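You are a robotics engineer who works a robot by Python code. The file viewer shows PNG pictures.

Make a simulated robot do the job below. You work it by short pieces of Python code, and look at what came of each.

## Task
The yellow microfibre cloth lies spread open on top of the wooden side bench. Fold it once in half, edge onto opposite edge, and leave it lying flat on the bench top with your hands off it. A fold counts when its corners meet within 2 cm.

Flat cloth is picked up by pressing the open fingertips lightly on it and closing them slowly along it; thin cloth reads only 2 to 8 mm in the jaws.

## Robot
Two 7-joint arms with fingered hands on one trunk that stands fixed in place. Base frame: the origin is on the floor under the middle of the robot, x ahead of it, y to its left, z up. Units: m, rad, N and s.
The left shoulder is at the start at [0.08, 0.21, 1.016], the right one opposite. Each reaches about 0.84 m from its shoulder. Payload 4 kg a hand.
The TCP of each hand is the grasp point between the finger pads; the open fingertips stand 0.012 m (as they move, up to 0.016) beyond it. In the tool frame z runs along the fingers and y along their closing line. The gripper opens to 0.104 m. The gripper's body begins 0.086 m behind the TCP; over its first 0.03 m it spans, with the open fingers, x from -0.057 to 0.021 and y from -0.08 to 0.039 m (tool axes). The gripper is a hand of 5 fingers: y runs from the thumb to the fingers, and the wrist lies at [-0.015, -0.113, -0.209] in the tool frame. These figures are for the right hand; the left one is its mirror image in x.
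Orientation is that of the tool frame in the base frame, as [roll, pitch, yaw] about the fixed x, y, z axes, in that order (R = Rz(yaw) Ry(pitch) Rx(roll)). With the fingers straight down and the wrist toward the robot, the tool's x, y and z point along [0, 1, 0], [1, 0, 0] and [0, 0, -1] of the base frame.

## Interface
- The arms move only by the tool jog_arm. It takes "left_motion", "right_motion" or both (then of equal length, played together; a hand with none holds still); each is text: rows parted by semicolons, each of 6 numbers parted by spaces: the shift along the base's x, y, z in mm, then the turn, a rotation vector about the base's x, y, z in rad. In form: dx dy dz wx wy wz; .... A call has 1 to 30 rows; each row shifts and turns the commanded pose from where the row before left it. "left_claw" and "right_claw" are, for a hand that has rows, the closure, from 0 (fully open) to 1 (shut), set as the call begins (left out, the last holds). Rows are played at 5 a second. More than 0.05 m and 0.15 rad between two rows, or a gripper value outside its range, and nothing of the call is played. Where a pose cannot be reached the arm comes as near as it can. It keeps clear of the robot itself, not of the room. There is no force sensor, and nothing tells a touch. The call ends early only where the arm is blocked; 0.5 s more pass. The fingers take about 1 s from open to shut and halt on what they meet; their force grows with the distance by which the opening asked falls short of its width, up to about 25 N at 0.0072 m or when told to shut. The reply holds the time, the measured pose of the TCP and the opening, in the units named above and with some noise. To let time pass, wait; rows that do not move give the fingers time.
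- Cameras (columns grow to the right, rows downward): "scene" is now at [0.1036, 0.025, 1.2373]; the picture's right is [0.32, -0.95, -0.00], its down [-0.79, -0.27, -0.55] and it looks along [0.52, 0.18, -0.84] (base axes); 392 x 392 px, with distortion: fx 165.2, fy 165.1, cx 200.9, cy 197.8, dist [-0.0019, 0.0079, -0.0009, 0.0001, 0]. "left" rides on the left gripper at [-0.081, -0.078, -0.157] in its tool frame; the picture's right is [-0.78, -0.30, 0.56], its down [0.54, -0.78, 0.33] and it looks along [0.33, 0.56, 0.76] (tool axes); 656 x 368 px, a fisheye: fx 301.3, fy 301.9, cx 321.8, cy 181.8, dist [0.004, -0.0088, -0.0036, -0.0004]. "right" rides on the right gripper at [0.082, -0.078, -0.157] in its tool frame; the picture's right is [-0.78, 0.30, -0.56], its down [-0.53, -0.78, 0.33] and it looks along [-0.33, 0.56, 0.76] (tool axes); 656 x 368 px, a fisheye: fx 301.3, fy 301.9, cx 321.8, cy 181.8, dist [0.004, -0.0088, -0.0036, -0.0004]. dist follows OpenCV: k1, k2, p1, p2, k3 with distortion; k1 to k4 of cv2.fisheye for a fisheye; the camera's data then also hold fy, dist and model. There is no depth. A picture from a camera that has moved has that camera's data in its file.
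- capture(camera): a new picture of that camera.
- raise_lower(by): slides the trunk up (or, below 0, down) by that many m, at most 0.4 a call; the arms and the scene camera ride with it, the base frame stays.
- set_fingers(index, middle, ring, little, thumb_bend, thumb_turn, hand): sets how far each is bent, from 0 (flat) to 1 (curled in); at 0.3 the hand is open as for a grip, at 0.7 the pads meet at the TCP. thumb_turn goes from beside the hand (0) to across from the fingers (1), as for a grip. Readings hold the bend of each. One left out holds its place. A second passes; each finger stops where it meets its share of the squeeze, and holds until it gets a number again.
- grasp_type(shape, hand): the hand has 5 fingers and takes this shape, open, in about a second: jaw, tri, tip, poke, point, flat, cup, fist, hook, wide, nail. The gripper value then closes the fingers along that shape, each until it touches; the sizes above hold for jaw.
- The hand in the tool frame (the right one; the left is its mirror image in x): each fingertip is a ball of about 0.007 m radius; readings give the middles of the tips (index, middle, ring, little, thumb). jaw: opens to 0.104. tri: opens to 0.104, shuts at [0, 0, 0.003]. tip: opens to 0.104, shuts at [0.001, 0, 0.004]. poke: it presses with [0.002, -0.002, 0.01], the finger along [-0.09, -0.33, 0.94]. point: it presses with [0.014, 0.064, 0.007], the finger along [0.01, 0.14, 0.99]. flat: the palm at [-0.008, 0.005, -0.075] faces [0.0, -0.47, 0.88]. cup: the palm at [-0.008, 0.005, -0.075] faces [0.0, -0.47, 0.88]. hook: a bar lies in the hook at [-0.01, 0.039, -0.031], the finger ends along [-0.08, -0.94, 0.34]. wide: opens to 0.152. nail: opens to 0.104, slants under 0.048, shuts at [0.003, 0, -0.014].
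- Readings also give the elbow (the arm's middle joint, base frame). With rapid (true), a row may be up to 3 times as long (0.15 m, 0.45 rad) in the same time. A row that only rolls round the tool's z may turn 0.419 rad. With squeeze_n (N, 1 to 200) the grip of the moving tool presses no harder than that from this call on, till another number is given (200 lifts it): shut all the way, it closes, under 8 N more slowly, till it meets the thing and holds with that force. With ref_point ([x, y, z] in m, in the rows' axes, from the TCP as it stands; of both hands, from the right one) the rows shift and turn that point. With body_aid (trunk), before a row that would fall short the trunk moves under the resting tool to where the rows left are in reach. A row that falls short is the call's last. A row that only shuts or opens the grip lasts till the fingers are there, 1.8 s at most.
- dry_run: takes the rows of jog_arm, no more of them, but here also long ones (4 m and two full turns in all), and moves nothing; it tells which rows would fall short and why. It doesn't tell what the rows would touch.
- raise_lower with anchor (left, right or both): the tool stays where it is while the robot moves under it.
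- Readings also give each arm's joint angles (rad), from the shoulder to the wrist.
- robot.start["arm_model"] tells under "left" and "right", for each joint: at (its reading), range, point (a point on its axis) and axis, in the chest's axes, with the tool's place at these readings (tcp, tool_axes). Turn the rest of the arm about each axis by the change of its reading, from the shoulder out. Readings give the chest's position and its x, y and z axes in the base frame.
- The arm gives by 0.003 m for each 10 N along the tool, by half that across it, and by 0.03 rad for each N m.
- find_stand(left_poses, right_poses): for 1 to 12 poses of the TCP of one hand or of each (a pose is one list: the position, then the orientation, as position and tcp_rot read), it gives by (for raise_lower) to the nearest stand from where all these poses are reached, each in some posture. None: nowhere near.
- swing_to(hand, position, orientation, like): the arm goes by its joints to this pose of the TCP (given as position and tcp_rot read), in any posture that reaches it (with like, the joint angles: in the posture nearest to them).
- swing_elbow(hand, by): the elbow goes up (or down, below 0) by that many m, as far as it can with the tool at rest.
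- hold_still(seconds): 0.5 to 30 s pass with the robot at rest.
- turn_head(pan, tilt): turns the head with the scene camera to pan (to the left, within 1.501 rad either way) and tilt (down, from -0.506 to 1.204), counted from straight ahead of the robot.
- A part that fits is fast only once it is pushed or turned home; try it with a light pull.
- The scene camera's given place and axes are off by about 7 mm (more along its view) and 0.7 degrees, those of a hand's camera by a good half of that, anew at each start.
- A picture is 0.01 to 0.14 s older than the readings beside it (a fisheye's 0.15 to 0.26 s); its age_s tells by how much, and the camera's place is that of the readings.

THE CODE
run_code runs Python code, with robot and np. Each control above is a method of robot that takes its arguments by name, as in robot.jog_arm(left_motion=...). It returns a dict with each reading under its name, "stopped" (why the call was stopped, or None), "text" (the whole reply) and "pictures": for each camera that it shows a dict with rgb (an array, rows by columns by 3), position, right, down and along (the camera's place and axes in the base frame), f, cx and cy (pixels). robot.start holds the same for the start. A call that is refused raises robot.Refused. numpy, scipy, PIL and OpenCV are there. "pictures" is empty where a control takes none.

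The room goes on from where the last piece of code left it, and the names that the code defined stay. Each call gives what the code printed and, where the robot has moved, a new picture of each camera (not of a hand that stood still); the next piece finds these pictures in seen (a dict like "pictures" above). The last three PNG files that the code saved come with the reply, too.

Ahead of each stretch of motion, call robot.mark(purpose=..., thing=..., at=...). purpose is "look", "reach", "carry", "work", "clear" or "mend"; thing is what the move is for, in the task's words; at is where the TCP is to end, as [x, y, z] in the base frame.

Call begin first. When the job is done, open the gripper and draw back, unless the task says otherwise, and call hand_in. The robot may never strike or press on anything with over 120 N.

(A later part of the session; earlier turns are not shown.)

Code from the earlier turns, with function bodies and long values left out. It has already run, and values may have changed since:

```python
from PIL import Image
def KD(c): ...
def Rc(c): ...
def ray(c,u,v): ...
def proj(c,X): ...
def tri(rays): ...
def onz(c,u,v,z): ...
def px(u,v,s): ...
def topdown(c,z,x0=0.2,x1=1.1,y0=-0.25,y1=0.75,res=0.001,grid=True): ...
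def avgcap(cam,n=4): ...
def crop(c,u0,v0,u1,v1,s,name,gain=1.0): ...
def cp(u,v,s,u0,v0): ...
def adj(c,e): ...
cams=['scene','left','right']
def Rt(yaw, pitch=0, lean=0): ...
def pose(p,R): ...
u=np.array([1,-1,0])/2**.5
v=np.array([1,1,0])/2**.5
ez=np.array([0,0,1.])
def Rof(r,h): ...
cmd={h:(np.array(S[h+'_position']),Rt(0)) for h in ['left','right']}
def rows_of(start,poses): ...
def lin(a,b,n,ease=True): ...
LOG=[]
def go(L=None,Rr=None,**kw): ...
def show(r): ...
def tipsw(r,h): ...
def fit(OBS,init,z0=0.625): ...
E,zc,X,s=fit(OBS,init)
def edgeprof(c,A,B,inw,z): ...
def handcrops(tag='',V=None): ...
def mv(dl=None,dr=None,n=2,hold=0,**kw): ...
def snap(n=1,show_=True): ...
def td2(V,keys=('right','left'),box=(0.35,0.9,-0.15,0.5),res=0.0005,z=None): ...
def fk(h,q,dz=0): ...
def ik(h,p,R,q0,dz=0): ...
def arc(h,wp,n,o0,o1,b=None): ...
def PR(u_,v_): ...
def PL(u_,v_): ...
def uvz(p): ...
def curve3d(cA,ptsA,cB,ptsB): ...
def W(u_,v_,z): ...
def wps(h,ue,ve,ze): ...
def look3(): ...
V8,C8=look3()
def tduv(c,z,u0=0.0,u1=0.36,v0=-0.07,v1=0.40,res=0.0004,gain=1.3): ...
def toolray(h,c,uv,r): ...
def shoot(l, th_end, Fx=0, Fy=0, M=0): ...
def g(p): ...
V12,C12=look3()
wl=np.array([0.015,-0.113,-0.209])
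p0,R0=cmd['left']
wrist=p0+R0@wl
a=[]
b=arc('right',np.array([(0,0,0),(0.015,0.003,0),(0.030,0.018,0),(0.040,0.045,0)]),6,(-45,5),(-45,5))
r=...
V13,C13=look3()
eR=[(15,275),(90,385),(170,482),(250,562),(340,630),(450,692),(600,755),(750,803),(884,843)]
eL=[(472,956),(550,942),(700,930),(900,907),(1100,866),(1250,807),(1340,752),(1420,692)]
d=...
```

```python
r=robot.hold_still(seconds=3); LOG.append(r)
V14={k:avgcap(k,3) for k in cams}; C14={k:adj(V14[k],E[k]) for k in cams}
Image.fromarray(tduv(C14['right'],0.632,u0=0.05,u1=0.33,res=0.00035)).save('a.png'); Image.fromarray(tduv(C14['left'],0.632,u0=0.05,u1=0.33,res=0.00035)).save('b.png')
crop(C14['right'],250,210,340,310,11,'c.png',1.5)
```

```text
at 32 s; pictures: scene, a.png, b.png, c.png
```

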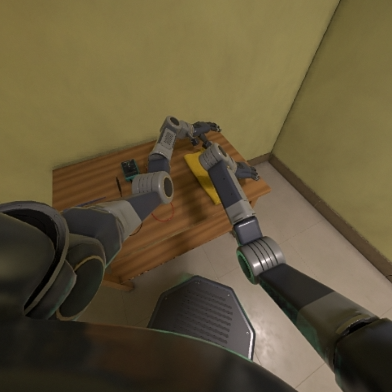

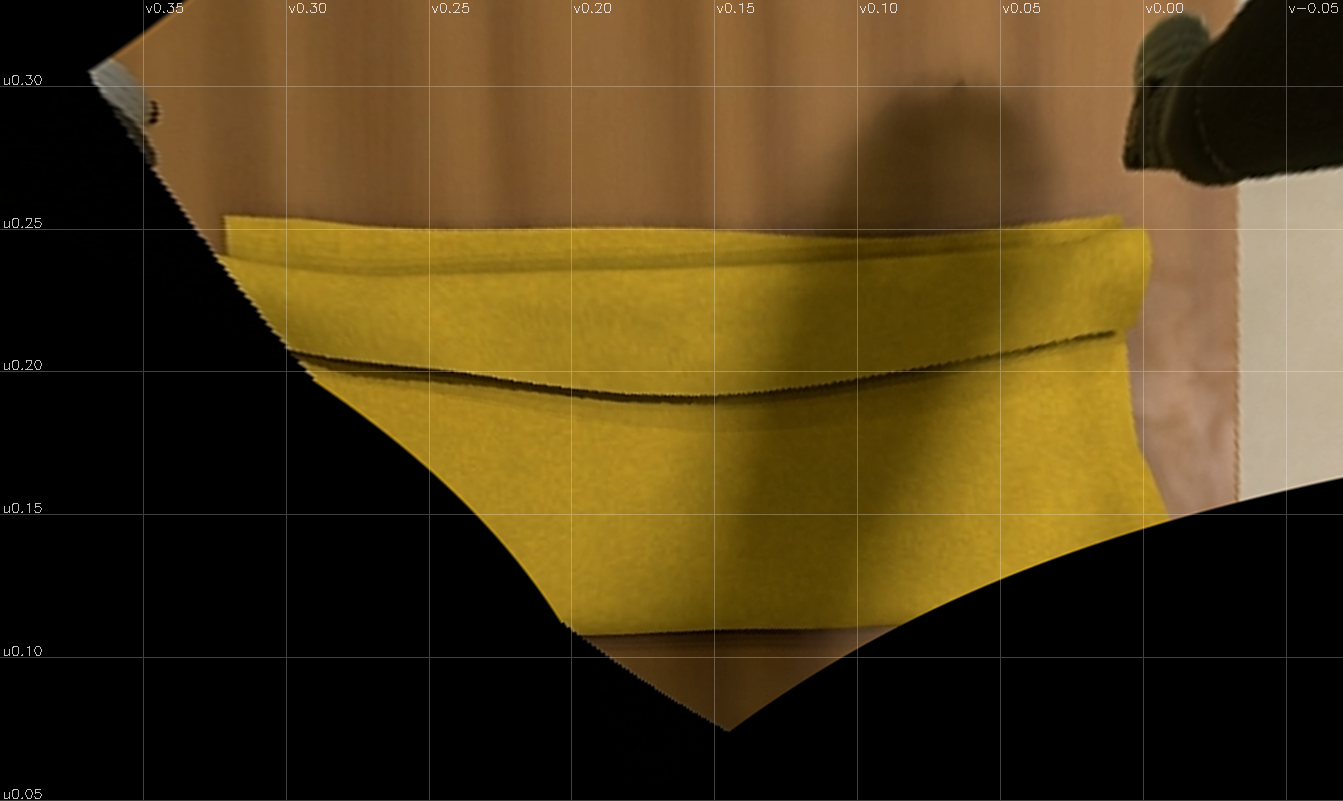

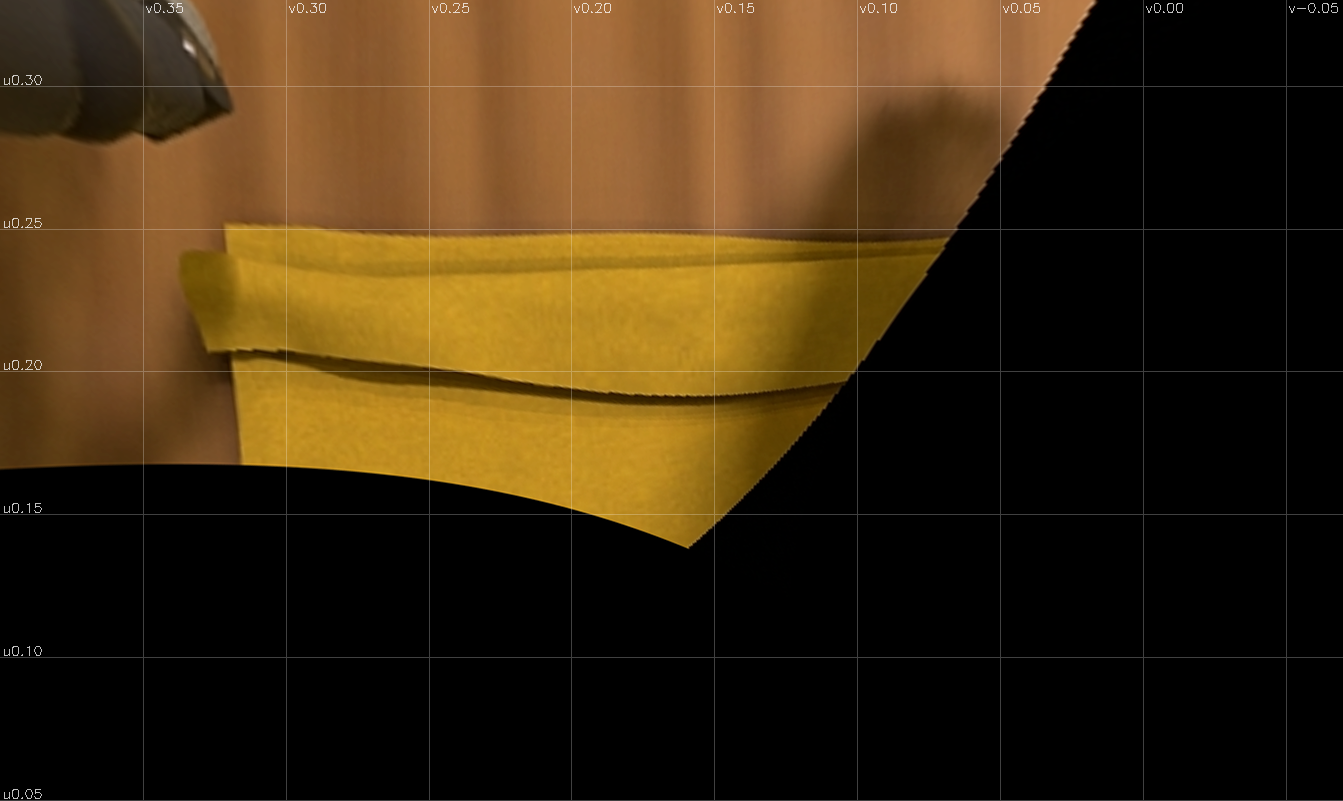

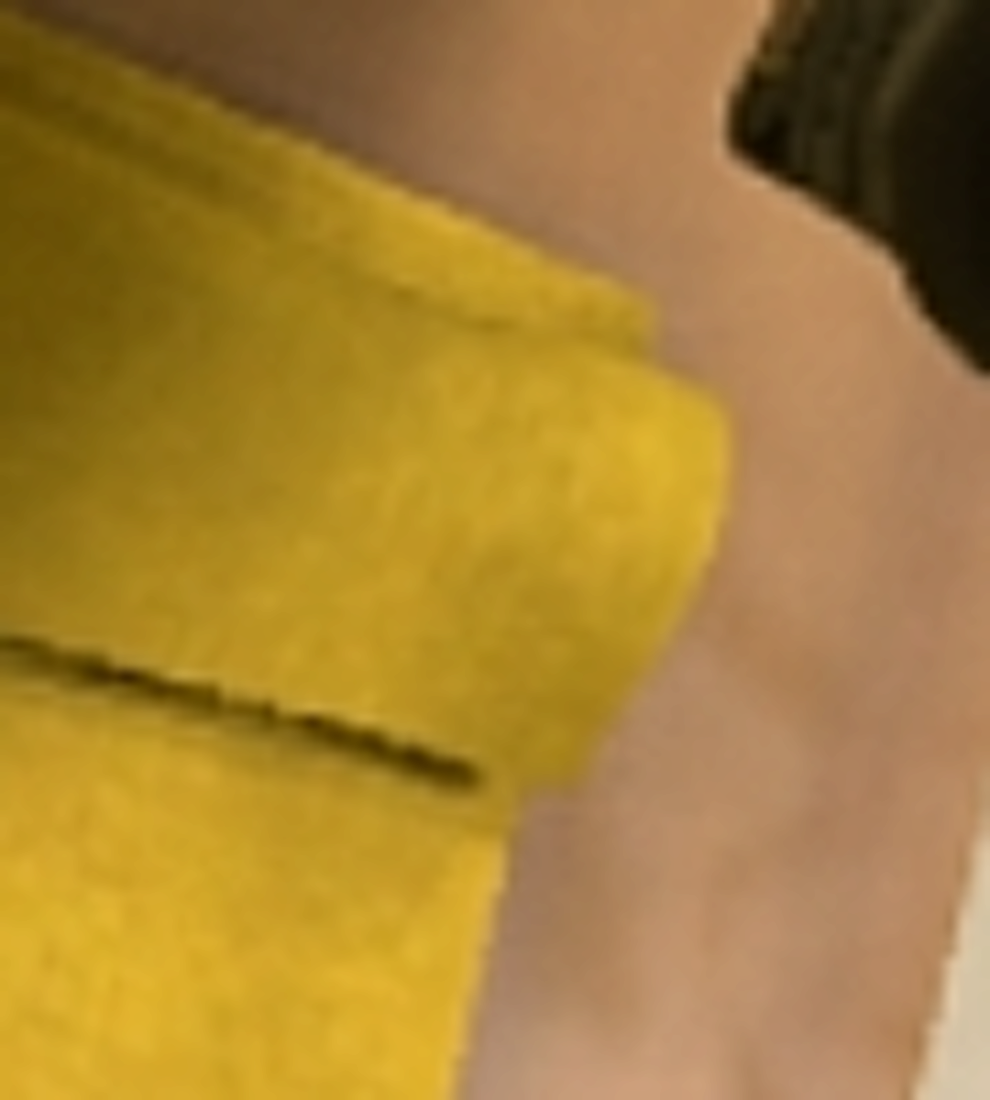

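```python
r=LOG[-1]; show(r)
qL=np.array(r['left_joint angles']);qR=np.array(r['right_joint angles'])
for dz in [0,-0.055,-0.08]:
    for nm,h,p_,o in [('pinchL','left',W(0.219,0.297,0.641),(-24,5)),('pinchL','left',W(0.219,0.297,0.641),(-20,8)),('hoverL','left',W(0.219,0.297,0.641+0.055),(-24,5)),('pinchR','right',W(0.228,0.027,0.641),(-45,3)),('liftR','right',W(0.14,0.027,0.70),(-45,3)),('insR','right',W(0.225,-0.03,0.63),(45,15)),('plowR','right',W(0.22,0.2,0.64),(45,15)),('plowR','right',W(0.21,0.28,0.64),(45,25))]:
        q,e,pts=ik(h,p_,Rt(*o),qL if h=='left' else qR,dz); print(dz,nm,o,q.round(2),round(e,1),'elbow',pts[3].round(2))
# thumb's last joint from the pictures
for nm,h,c,uv,rr,xs in [('L.7','left',C8['left'],PL(436,720),None,-0.010),('L.8','left',C12['left'],PL(428,683),None,-0.013),('R1.0','right',C12['right'],PR(965,655),None,0.012)]:
    R=Rc(c); # camera in tool frame
    k=-1 if h=='left' else 1
    Rtc=np.array([[-0.78,0.30*k,-0.56*k],[-0.535*k,-0.78,0.33],[-0.33*k,0.56,0.76]]).T
    o,d=ray(c,*uv); d=Rtc@(R.T@d); o=np.array([0.0815*k,-0.078,-0.157])+Rtc@E[h][:3]
    print(nm,o+d*(xs-o[0])/d[0])
```

```text
t 32.4 stopped None chest [0.0039, 0.0002, 1.0152]
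left [0.7744 0.2149 0.6934] err [-0.5091  0.0686  2.962 ] rot err [-0.0027  0.0014 -0.0027] w 0.0608 elbow [0.3285, 0.2382, 0.8549] q [0.147, 1.066, 0.278, 0.422, 0.716, -0.869, -1.222]
   tips tool [[-0.0094, 0.0798, -0.0085], [0.0115, 0.0839, -0.0026], [0.0304, 0.0804, -0.0089], [-0.0178, 0.005, -0.0031]] z [0.7324 0.7286 0.7329 0.6983] bend [0.14, 0.15, 0.15, 0.15, 0.91, 0.7]
right [0.5768 0.0297 0.685 ] err [-0.4583  0.1033 -1.    ] rot err [ 0.0012 -0.0002 -0.0024] w 0.0421 elbow [0.2509, -0.0782, 0.8073] q [-0.661, 0.866, -0.056, 0.906, -0.691, -1.663, 1.382]
   tips tool [[0.0093, 0.0787, -0.0078], [-0.0111, 0.0845, -0.0024], [-0.0305, 0.0798, -0.0095], [0.0039, 0.0233, -0.013]] z [0.6996 0.6947 0.7013 0.7   ] bend [0.14, 0.15, 0.15, 0.13, 1.0, 0.84]
0 pinchL (-24, 5) [ 0.14  1.25  0.08  0.04  0.49 -0.73 -0.89] 0.6 elbow [0.36 0.25 0.9 ]
0 pinchL (-20, 8) [ 0.12  1.11  0.12  0.28  0.42 -0.75 -0.78] 0.0 elbow [0.34 0.24 0.87]
0 hoverL (-24, 5) [ 0.13  1.2   0.08  0.32  0.4  -0.93 -0.75] 0.0 elbow [0.35 0.25 0.89]
0 pinchR (-45, 3) [-0.66  0.84 -0.04  0.8  -0.66 -1.56  1.45] 0.0 elbow [ 0.25 -0.08  0.8 ]
0 liftR (-45, 3) [-0.82  0.89 -0.06  0.92 -0.67 -1.81  1.47] 0.0 elbow [ 0.23 -0.05  0.81]
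0 insR (45, 15) [-0.24  0.29  0.03  1.48  0.52 -1.02 -0.68] 0.0 elbow [ 0.15 -0.19  0.72]
0 plowR (45, 15) [-0.46  1.19  0.53  0.08  0.15 -0.47 -0.83] 0.0 elbow [ 0.32 -0.08  0.89]
0 plowR (45, 25) [-0.51  1.16 -0.12  0.04  1.27 -0.2  -1.27] 46.4 elbow [ 0.31 -0.08  0.88]
-0.055 pinchL (-24, 5) [ 0.13  1.2   0.08  0.32  0.4  -0.93 -0.75] 0.0 elbow [0.35 0.25 0.84]
-0.055 pinchL (-20, 8) [ 0.11  1.11  0.13  0.48  0.34 -0.92 -0.67] 0.0 elbow [0.34 0.24 0.81]
-0.055 hoverL (-24, 5) [ 0.13  1.24  0.08  0.43  0.36 -1.07 -0.67] 0.0 elbow [0.35 0.24 0.84]
-0.055 pinchR (-45, 3) [-0.66  0.89 -0.04  0.9  -0.67 -1.68  1.35] 0.0 elbow [ 0.26 -0.08  0.76]
-0.055 liftR (-45, 3) [-0.82  0.97 -0.06  0.98 -0.69 -1.91  1.38] 0.0 elbow [ 0.24 -0.04  0.77]
-0.055 insR (45, 15) [-0.23  0.35  0.02  1.6   0.48 -1.18 -0.58] 0.0 elbow [ 0.16 -0.19  0.67]
-0.055 plowR (45, 15) [-0.48  1.12  0.19  0.38  0.3  -0.69 -0.62] 0.0 elbow [ 0.31 -0.08  0.81]
-0.055 plowR (45, 25) [-0.51  1.24  0.12  0.04  0.77 -0.27 -1.  ] 29.2 elbow [ 0.32 -0.07  0.85]
-0.08 pinchL (-24, 5) [ 0.13  1.21  0.08  0.38  0.37 -1.   -0.71] 0.0 elbow [0.35 0.24 0.81]
-0.08 pinchL (-20, 8) [ 0.11  1.12  0.13  0.53  0.32 -0.98 -0.64] 0.0 elbow [0.34 0.24 0.79]
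-0.08 hoverL (-24, 5) [ 0.13  1.27  0.08  0.46  0.35 -1.12 -0.65] 0.0 elbow [0.36 0.25 0.83]
-0.08 pinchR (-45, 3) [-0.65  0.92 -0.04  0.94 -0.67 -1.73  1.31] 0.0 elbow [ 0.26 -0.07  0.74]
-0.08 liftR (-45, 3) [-0.81  1.01 -0.07  1.   -0.7  -1.95  1.35] 0.0 elbow [ 0.25 -0.03  0.76]
-0.08 insR (45, 15) [-0.23  0.39  0.02  1.64  0.46 -1.25 -0.54] 0.0 elbow [ 0.17 -0.19  0.65]
-0.08 plowR (45, 15) [-0.48  1.13  0.15  0.45  0.3  -0.75 -0.56] 0.0 elbow [ 0.31 -0.09  0.79]
-0.08 plowR (45, 25) [-0.51  1.28  0.24  0.04  0.57 -0.31 -0.92] 23.1 elbow [ 0.32 -0.07  0.83]
L.7 [-0.01   -0.013  -0.0161]
L.8 [-0.013  -0.0076 -0.02  ]
R1.0 [ 0.012   0.0046 -0.016 ]
at 32 s; pictures: none, as the robot has not moved
```

```python
a=lin(cmd['left'],(W(0.219,0.296,0.6985),Rt(-25,5)),5); b=lin(cmd['right'],(W(0.227,0.030,0.7015),Rt(-45,3)),5)
d=robot.dry_run(left_motion=rows_of(cmd['left'],a),right_motion=rows_of(cmd['right'],b)); print(d['text'][:200])
if d['text'].startswith('every row'):
    robot.mark(purpose='mend',thing='yellow microfibre cloth',at=[float(x) for x in W(0.219,0.296,0.641)])
    r=go(a,b,left_claw=0.52,right_claw=0.52)
    for h in ['left','right']: print(h,[uvz(t_).round(3).tolist() for t_ in tipsw(r,h)])
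```

```text
every row is in reach
left fingertips at the last pose, as now bent (base frame): [[0.828, 0.186, 0.716], [0.84, 0.202, 0.711], [0.844, 0.221, 0.717], [0.838, 0.243, 0.732], [0.757, 0.209, 0.704]]
rig
t 33.8 stopped None chest [0.004, 0.0001, 1.0152]
left [0.7616 0.2271 0.7014] err [1.201  0.2205 2.9   ] rot err [-0.0014 -0.003  -0.0025] w 0.0503 elbow [0.3469, 0.245, 0.8853] q [0.133, 1.189, 0.099, 0.37, 0.391, -0.972, -0.761]
   tips tool [[-0.0059, 0.0328, 0.0042], [0.0105, 0.0322, 0.0038], [0.0279, 0.0324, -0.0004], [-0.0003, -0.0329, 0.0029]] z [0.7002 0.7005 0.7047 0.6955] bend [0.51, 0.51, 0.51, 0.5, 0.51, 1.0]
right [0.5772 0.0336 0.7015] err [-0.7654  0.4678  0.    ] rot err [-0.0051 -0.0051  0.0006] w 0.0503 elbow [0.2553, -0.0749, 0.8133] q [-0.661, 0.901, -0.044, 0.911, -0.672, -1.695, 1.349]
   tips tool [[0.0064, 0.0318, 0.0042], [-0.011, 0.0319, 0.0035], [-0.0286, 0.0328, 0.0], [-0.0003, -0.0334, 0.0036]] z [0.6992 0.6999 0.7035 0.6959] bend [0.5, 0.51, 0.51, 0.51, 0.51, 1.0]
left [[0.253, 0.303, 0.7], [0.247, 0.318, 0.701], [0.241, 0.334, 0.705], [0.237, 0.35, 0.717], [0.189, 0.286, 0.696]]
right [[0.258, 0.036, 0.699], [0.258, 0.019, 0.7], [0.259, 0.001, 0.703], [0.259, -0.014, 0.716], [0.193, 0.029, 0.696]]
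at 34 s; pictures: scene, right, left
```

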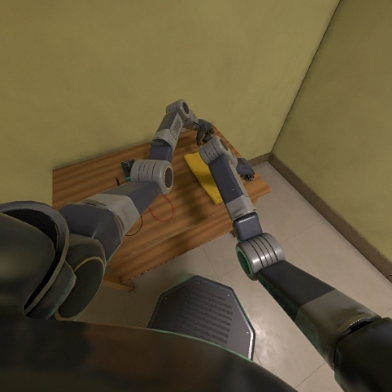

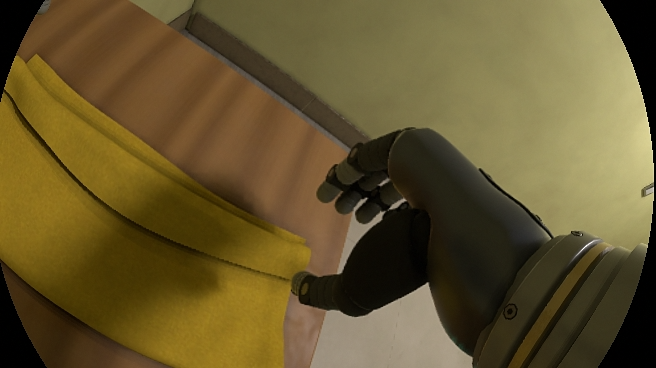

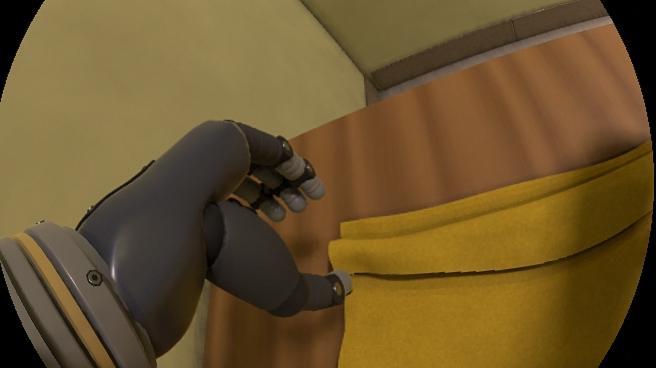

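```python
r=robot.raise_lower(by=-0.057); LOG.append(r)
for h in cmd: cmd[h]=(cmd[h][0]-0.057*ez,cmd[h][1])
show(r); DZ=-0.057
for h in ['left','right']: print(h,[uvz(t_).round(3).tolist() for t_ in tipsw(r,h)])
V15=snap()
```

```text
t 35.1 stopped None chest [0.003, 0.0002, 0.9595]
left [0.7609 0.2267 0.6446] err [ 0.501  -0.1795  3.1   ] rot err [-0.0023 -0.0048 -0.0025] w 0.0503 elbow [0.348, 0.2446, 0.8316] q [0.131, 1.192, 0.108, 0.367, 0.384, -0.972, -0.766]
   tips tool [[-0.0059, 0.0328, 0.0042], [0.0105, 0.0322, 0.0038], [0.0279, 0.0324, -0.0004], [-0.0003, -0.0329, 0.0029]] z [0.6435 0.6438 0.648  0.6387] bend [0.51, 0.51, 0.51, 0.5, 0.51, 1.0]
right [0.5788 0.0348 0.6453] err [0.8346 1.6678 0.8   ] rot err [-0.0037 -0.0065 -0.0014] w 0.0503 elbow [0.2567, -0.0711, 0.7566] q [-0.668, 0.904, -0.031, 0.911, -0.682, -1.693, 1.347]
   tips tool [[0.0064, 0.0318, 0.0042], [-0.011, 0.0319, 0.0035], [-0.0282, 0.0318, -0.0003], [-0.0003, -0.0334, 0.0036]] z [0.643  0.6437 0.6474 0.6397] bend [0.5, 0.51, 0.51, 0.51, 0.51, 1.0]
left [[0.253, 0.302, 0.643], [0.246, 0.317, 0.644], [0.24, 0.333, 0.648], [0.237, 0.349, 0.66], [0.189, 0.285, 0.639]]
right [[0.258, 0.038, 0.643], [0.258, 0.021, 0.644], [0.258, 0.004, 0.647], [0.259, -0.012, 0.66], [0.193, 0.032, 0.64]]
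at 35 s; pictures: scene, right, left, a.png, b.png
```

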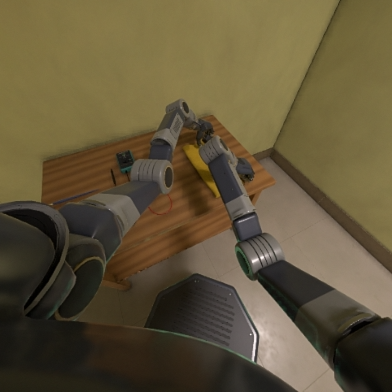

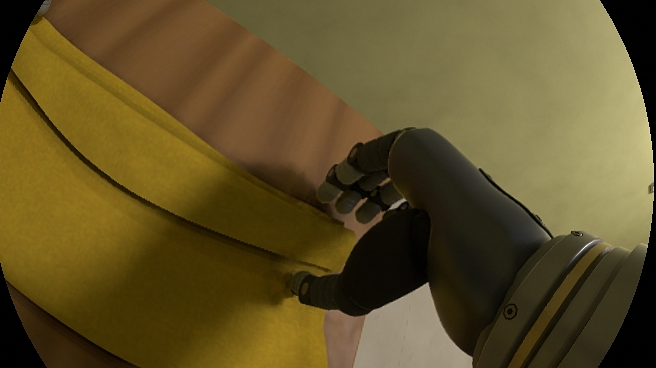

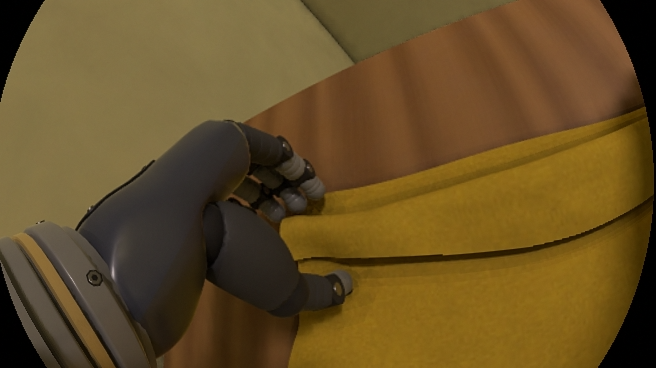

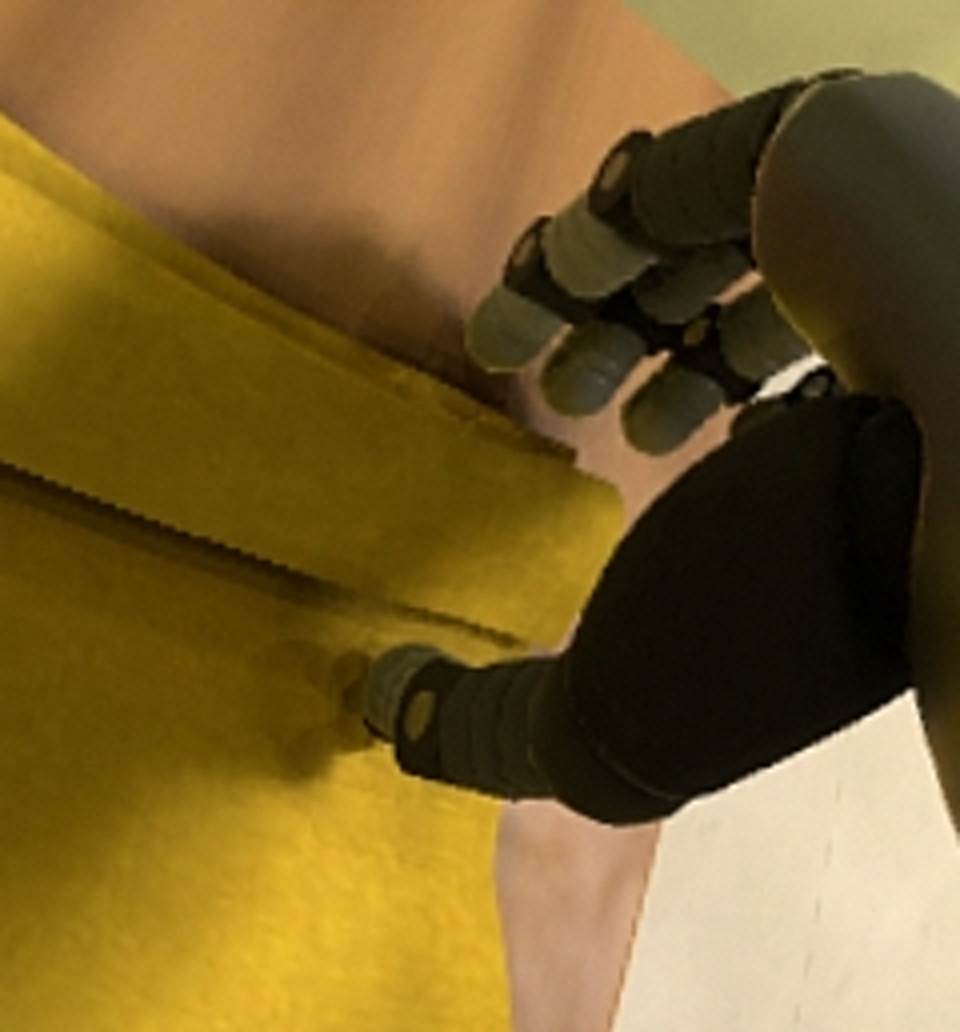

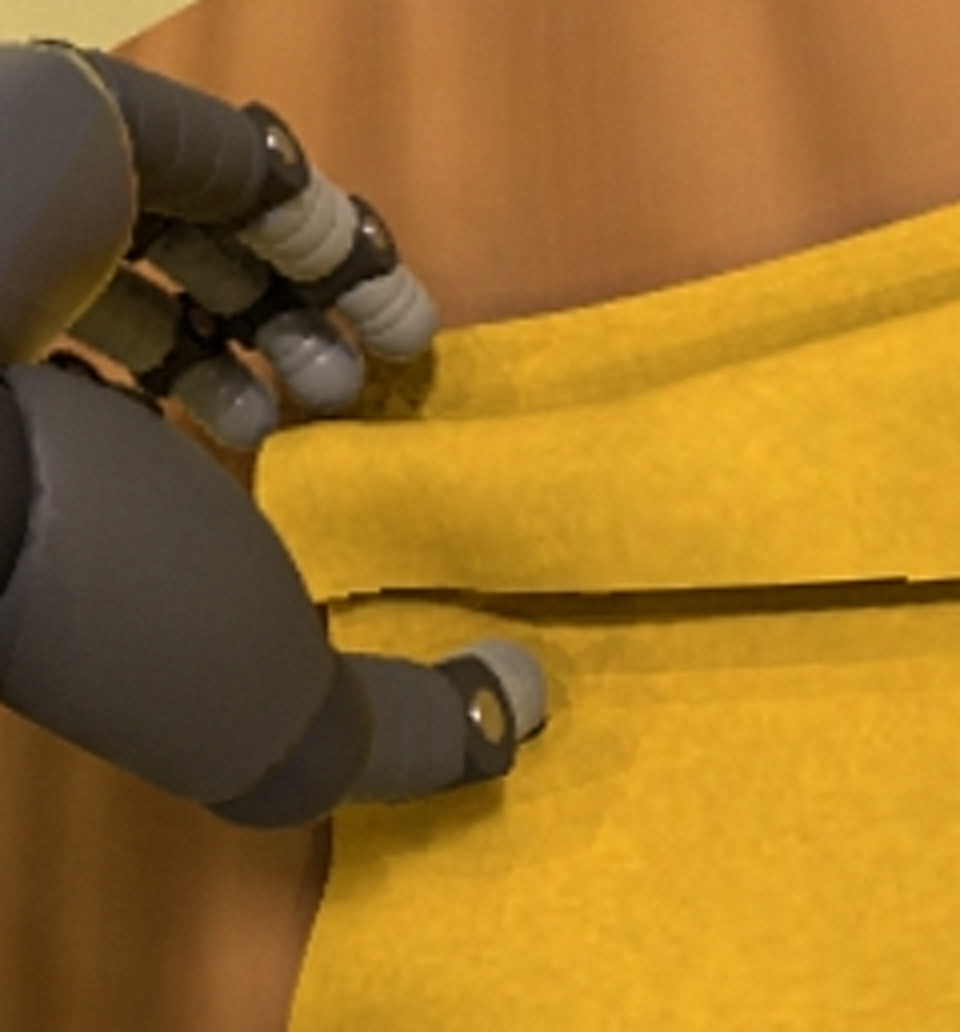

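```python
robot.mark(purpose='mend',thing='yellow microfibre cloth',at=[float(x) for x in cmd['left'][0]-0.004*ez])
r=mv(-0.004*ez-0.001*u,-0.0045*ez-0.002*v,n=2,hold=4,left_claw=1.0,right_claw=1.0)
V16=snap()
```

```text
t 37.6 stopped None chest [0.0028, 0.0001, 0.9595]
left [0.7601 0.2282 0.6395] err [0.4081 0.6134 2.    ] rot err [-0.0023 -0.0048 -0.0025] w 0.0003 elbow [0.3454, 0.2445, 0.8313] q [0.131, 1.185, 0.112, 0.361, 0.387, -0.96, -0.773]
   tips tool [[-0.0081, 0.0041, 0.0049], [0.0095, 0.004, 0.0037], [0.0272, -0.0003, 0.0012], [-0.001, -0.0095, 0.0039]] z [0.635  0.6362 0.6383 0.6347] bend [0.69, 0.71, 0.72, 0.72, 0.69, 1.0]
right [0.5768 0.033  0.6405] err [0.2488 1.282  0.5   ] rot err [-0.0023 -0.0065  0.0006] w 0.0 elbow [0.2558, -0.074, 0.7553] q [-0.667, 0.892, -0.031, 0.915, -0.681, -1.686, 1.351]
   tips tool [[0.0058, 0.004, 0.0036], [-0.0105, 0.0036, 0.0037], [-0.0277, 0.0, 0.0], [-0.0001, -0.0118, 0.0031]] z [0.6372 0.637  0.6404 0.6367] bend [0.7, 0.71, 0.72, 0.72, 0.69, 1.0]
at 38 s; pictures: scene, right, left, a.png, b.png
```

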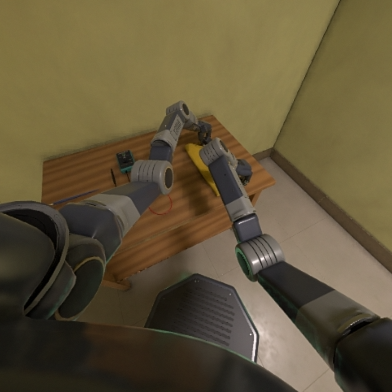

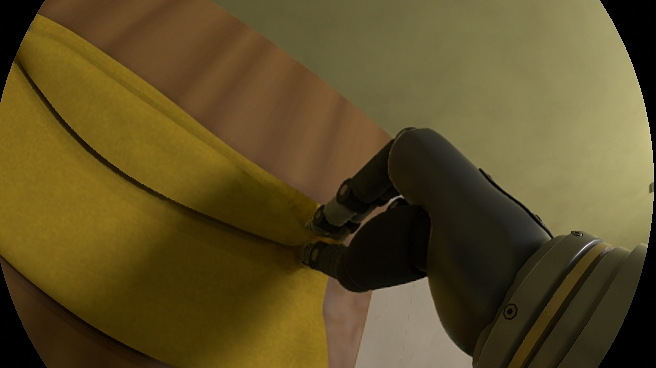

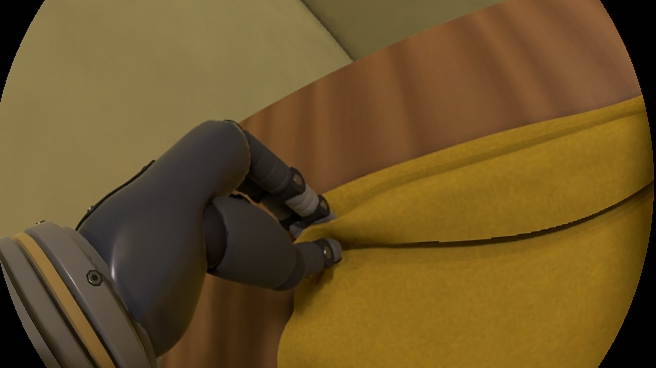

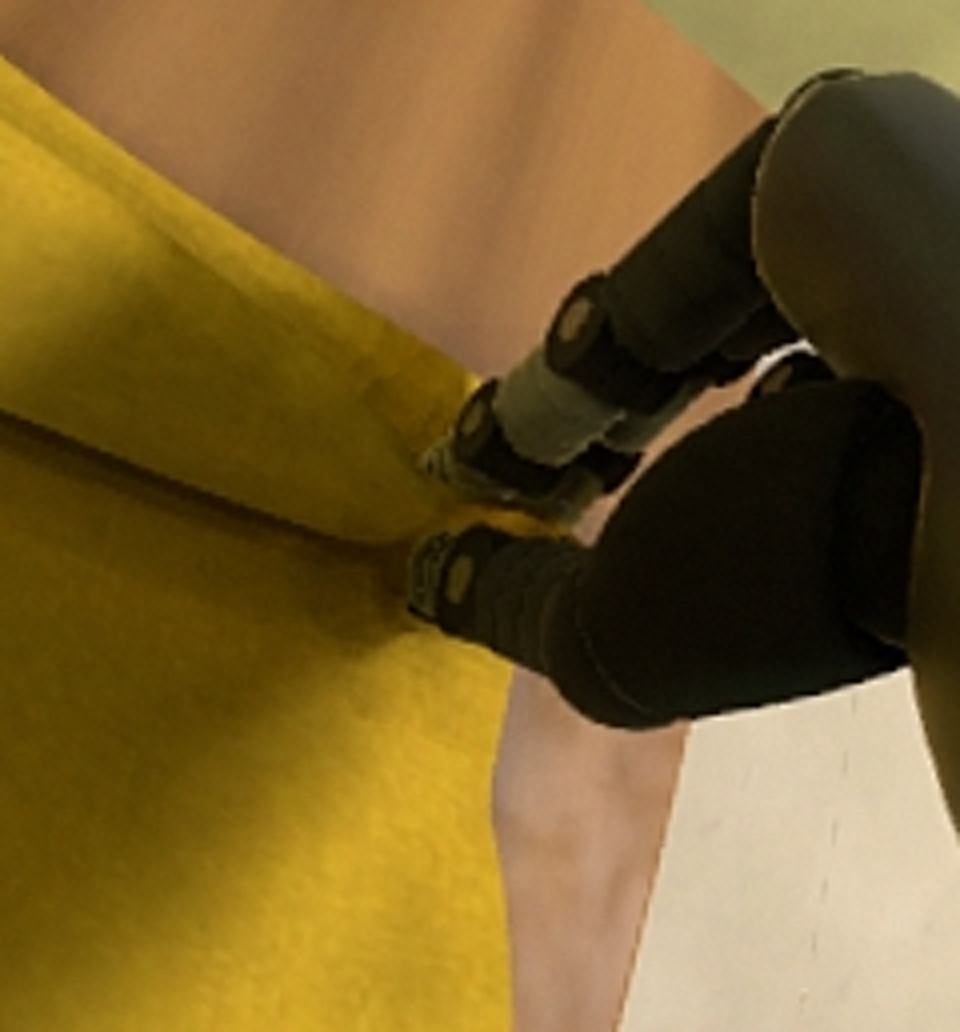

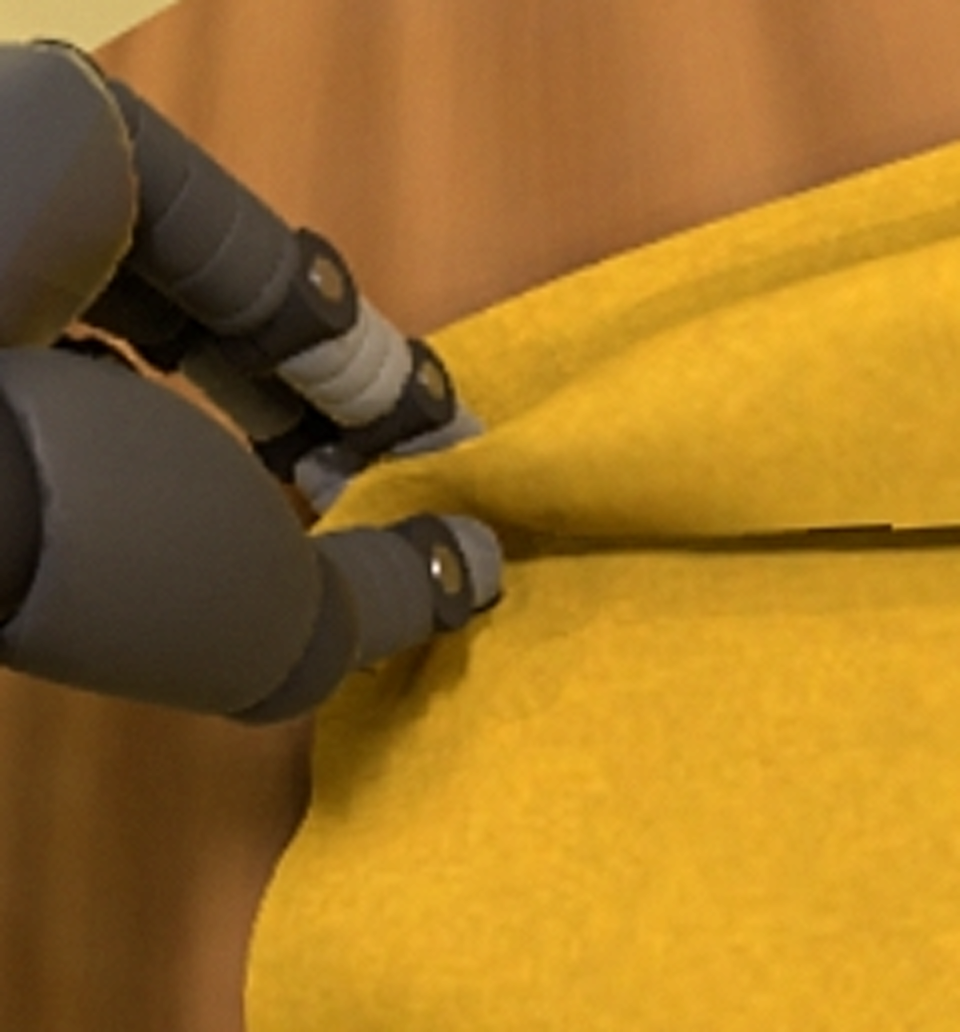

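```python
base={h:cmd[h][0].copy() for h in cmd}
print(uvz(base['left']),uvz(base['right']))
def wpabs(h,pts):
    s=uvz(base[h]); return np.array([(0,0,0)]+[(p_[0]-s[0],p_[2]-s[2],p_[1]-s[1]) for p_ in pts])
a=arc('left',wpabs('left',[(0.212,0.296,0.658),(0.192,0.296,0.688),(0.16,0.296,0.713),(0.125,0.296,0.722)]),11,(-25,5),(-33,6))
b=arc('right',wpabs('right',[(0.219,0.028,0.661),(0.197,0.028,0.691),(0.163,0.028,0.716),(0.126,0.028,0.725)]),11,(-45,3),(-43,6))
d=robot.dry_run(left_motion=rows_of(cmd['left'],a),right_motion=rows_of(cmd['right'],b)); print(d['text'][:200])
if d['text'].startswith('every row'):
    robot.mark(purpose='mend',thing='yellow microfibre cloth',at=[float(x) for x in a[-1][0]])
    r=go(a[:4],b[:4])
    V17,C17=look3()
```

```text
[0.218  0.296  0.6375] [0.227 0.028 0.64 ]
every row is in reach
left fingertips at the last pose, as now bent (base frame): [[0.694, 0.283, 0.72], [0.703, 0.299, 0.721], [0.709, 0.317, 0.723], [0.718, 0.329, 0.736], [0.686, 0.297, 0.719]]
rig
t 39.1 stopped None chest [0.0033, 0.0002, 0.9595]
left [0.7461 0.2391 0.6803] err [-0.6382 -1.4403  1.472 ] rot err [-0.0033  0.0024  0.0008] w 0.0003 elbow [0.3435, 0.2467, 0.8235] q [0.155, 1.164, 0.108, 0.539, 0.394, -1.138, -0.773]
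   tips tool [[-0.0067, 0.0054, 0.0054], [0.0095, 0.004, 0.0037], [0.0272, -0.0003, 0.0012], [-0.001, -0.0095, 0.0039]] z [0.6754 0.6769 0.679  0.6755] bend [0.68, 0.71, 0.72, 0.72, 0.7, 1.0]
right [0.5617 0.0483 0.6819] err [ 0.5671  1.1637 -0.0134] rot err [ 0.001   0.0053 -0.0022] w 0.0 elbow [0.2584, -0.0607, 0.7676] q [-0.705, 0.939, -0.047, 0.974, -0.695, -1.796, 1.307]
   tips tool [[0.0058, 0.004, 0.0036], [-0.0105, 0.0036, 0.0037], [-0.0277, 0.0, 0.0], [-0.0002, -0.011, 0.0044]] z [0.6786 0.6785 0.682  0.6768] bend [0.7, 0.71, 0.72, 0.72, 0.69, 1.0]
at 39 s; pictures: scene, right, left, a.png, b.png, c.png
```

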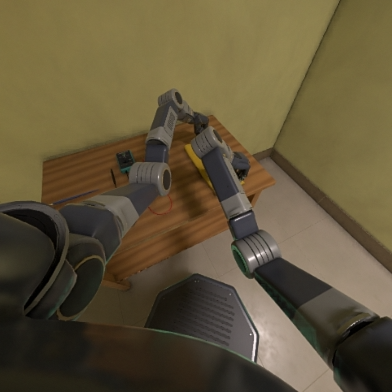

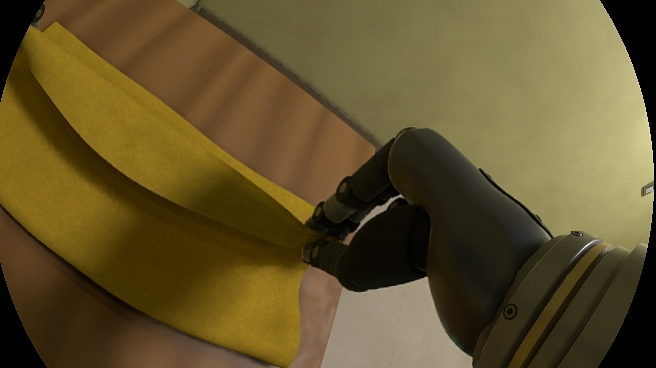

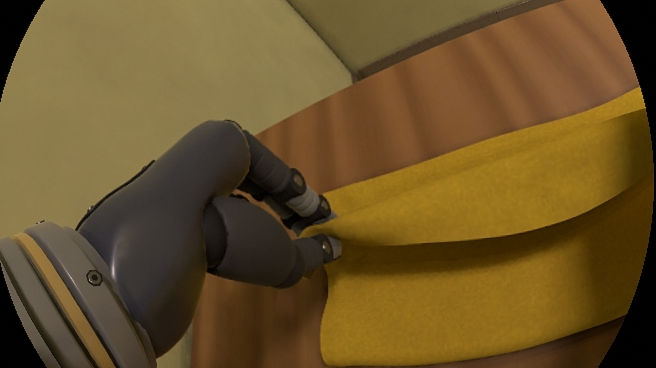

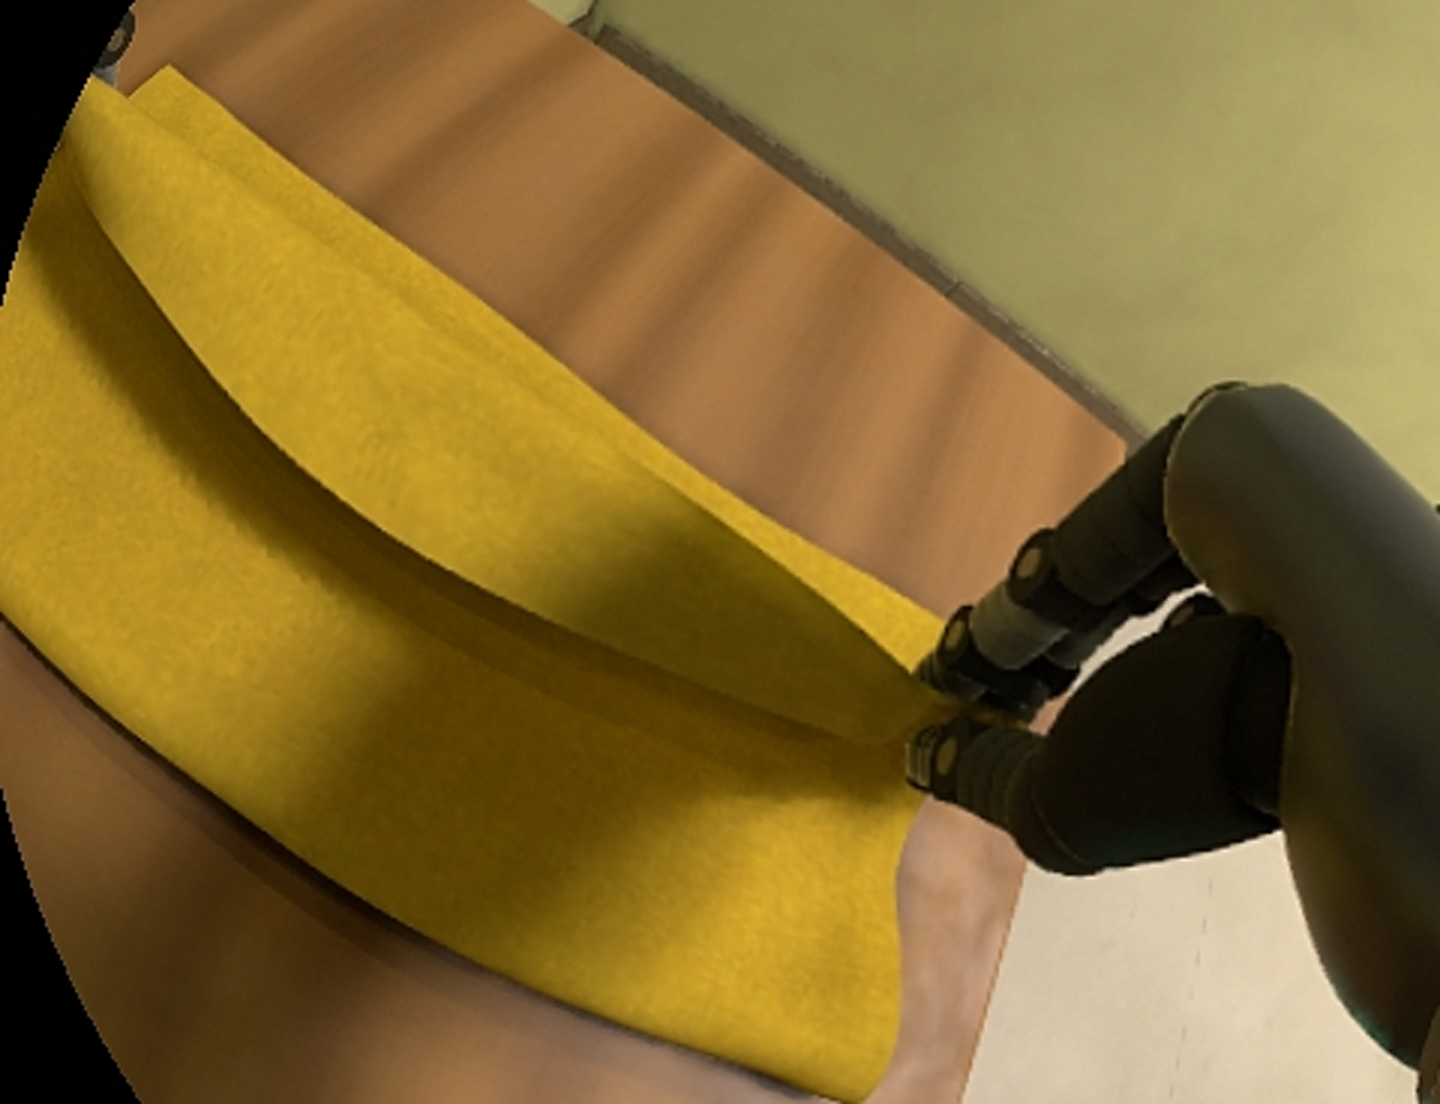

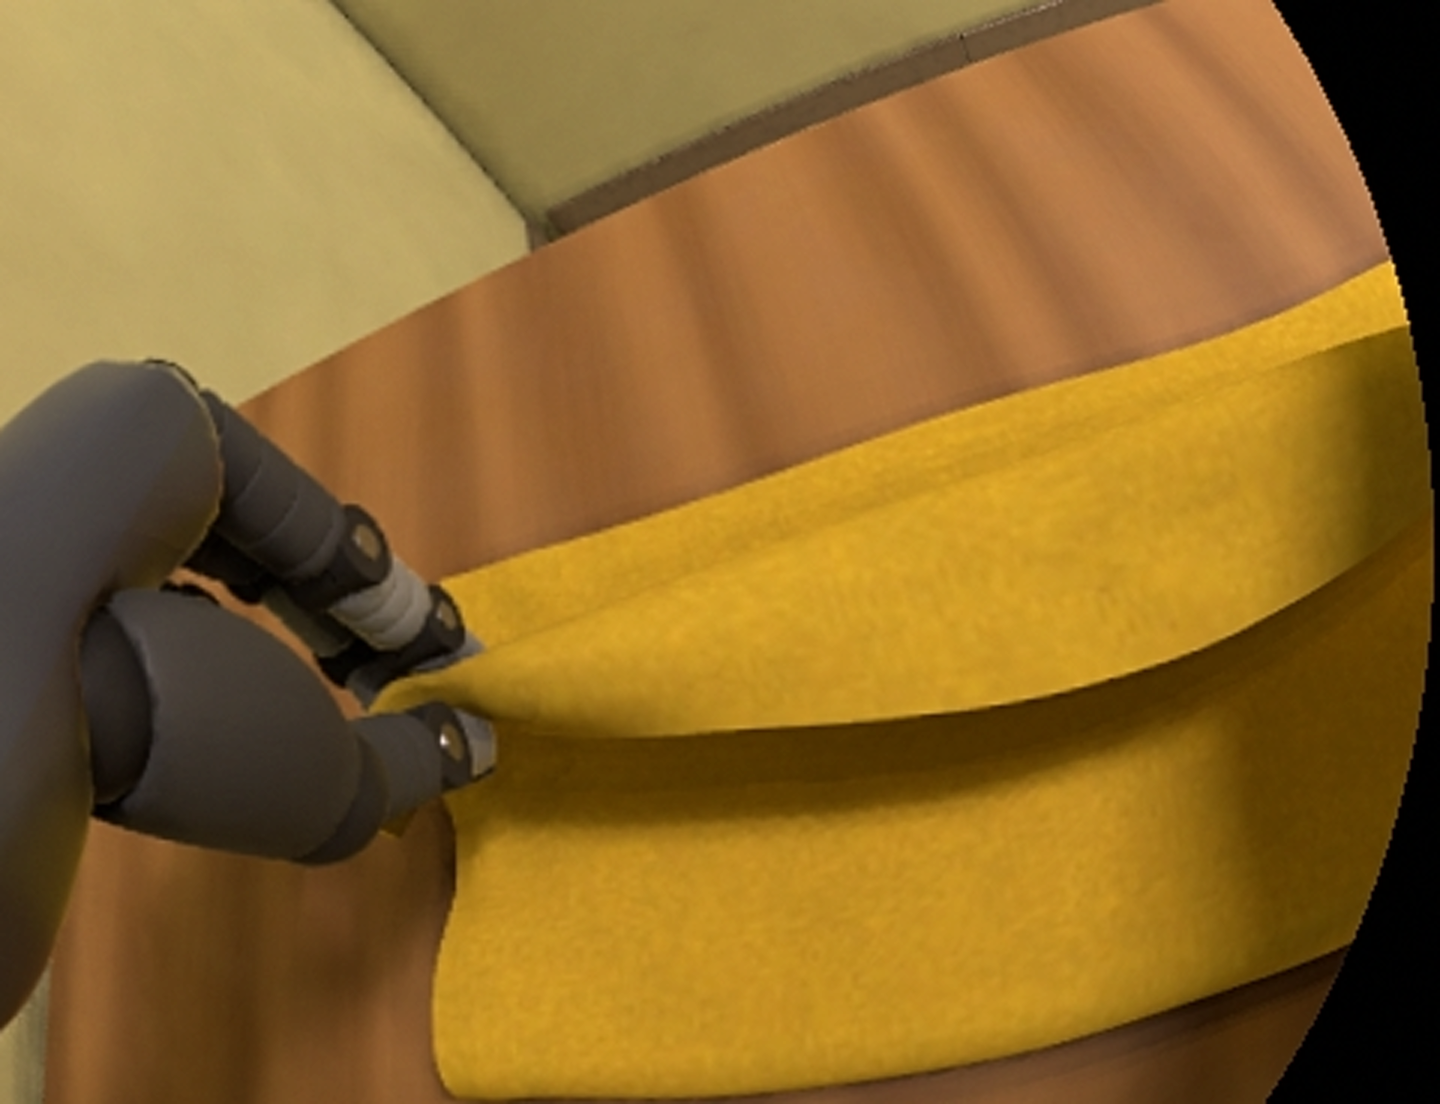

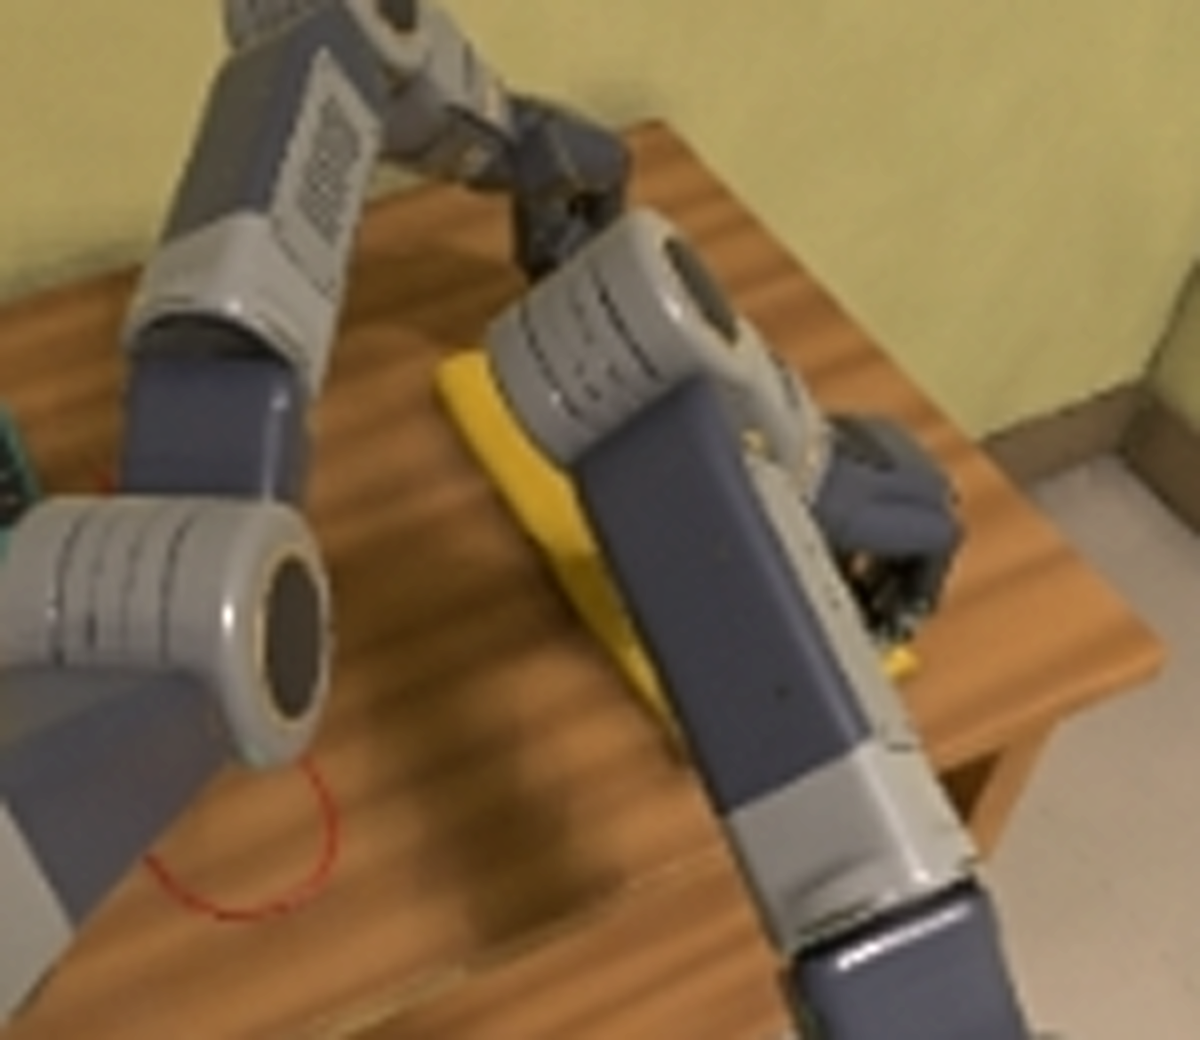

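```python
r=go(a[4:],b[4:])
V18,C18=look3()
def rays(c,pts,zs):
    for p_ in pts:
        o,d=ray(c,*p_); print('  ',[uvz(o+d*(z-o[2])/d[2]).round(3).tolist() for z in zs])
```

```text
t 41.2 stopped None chest [0.003, 0.0006, 0.9595]
left [0.6937 0.2931 0.7239] err [-0.2309 -0.2475  1.9   ] rot err [-0.0014  0.0034  0.0002] w 0.0003 elbow [0.3293, 0.2766, 0.8063] q [0.265, 1.098, 0.134, 0.815, 0.464, -1.433, -0.883]
   tips tool [[-0.0067, 0.0054, 0.0054], [0.0095, 0.004, 0.0037], [0.0272, -0.0003, 0.0012], [-0.001, -0.0095, 0.0039]] z [0.7191 0.7206 0.7226 0.7191] bend [0.68, 0.71, 0.72, 0.72, 0.7, 1.0]
right [0.5059 0.1039 0.7236] err [ 0.7666  0.7642 -1.4   ] rot err [0.0007 0.0037 0.0007] w 0.0 elbow [0.2397, -0.0318, 0.7785] q [-0.85, 0.99, -0.094, 1.019, -0.733, -1.958, 1.344]
   tips tool [[0.0058, 0.004, 0.0036], [-0.0105, 0.0036, 0.0037], [-0.0277, 0.0, 0.0], [-0.0002, -0.011, 0.0044]] z [0.7204 0.7203 0.7237 0.7181] bend [0.69, 0.71, 0.72, 0.72, 0.69, 1.0]
at 42 s; pictures: scene, right, left, a.png, b.png, c.png
```

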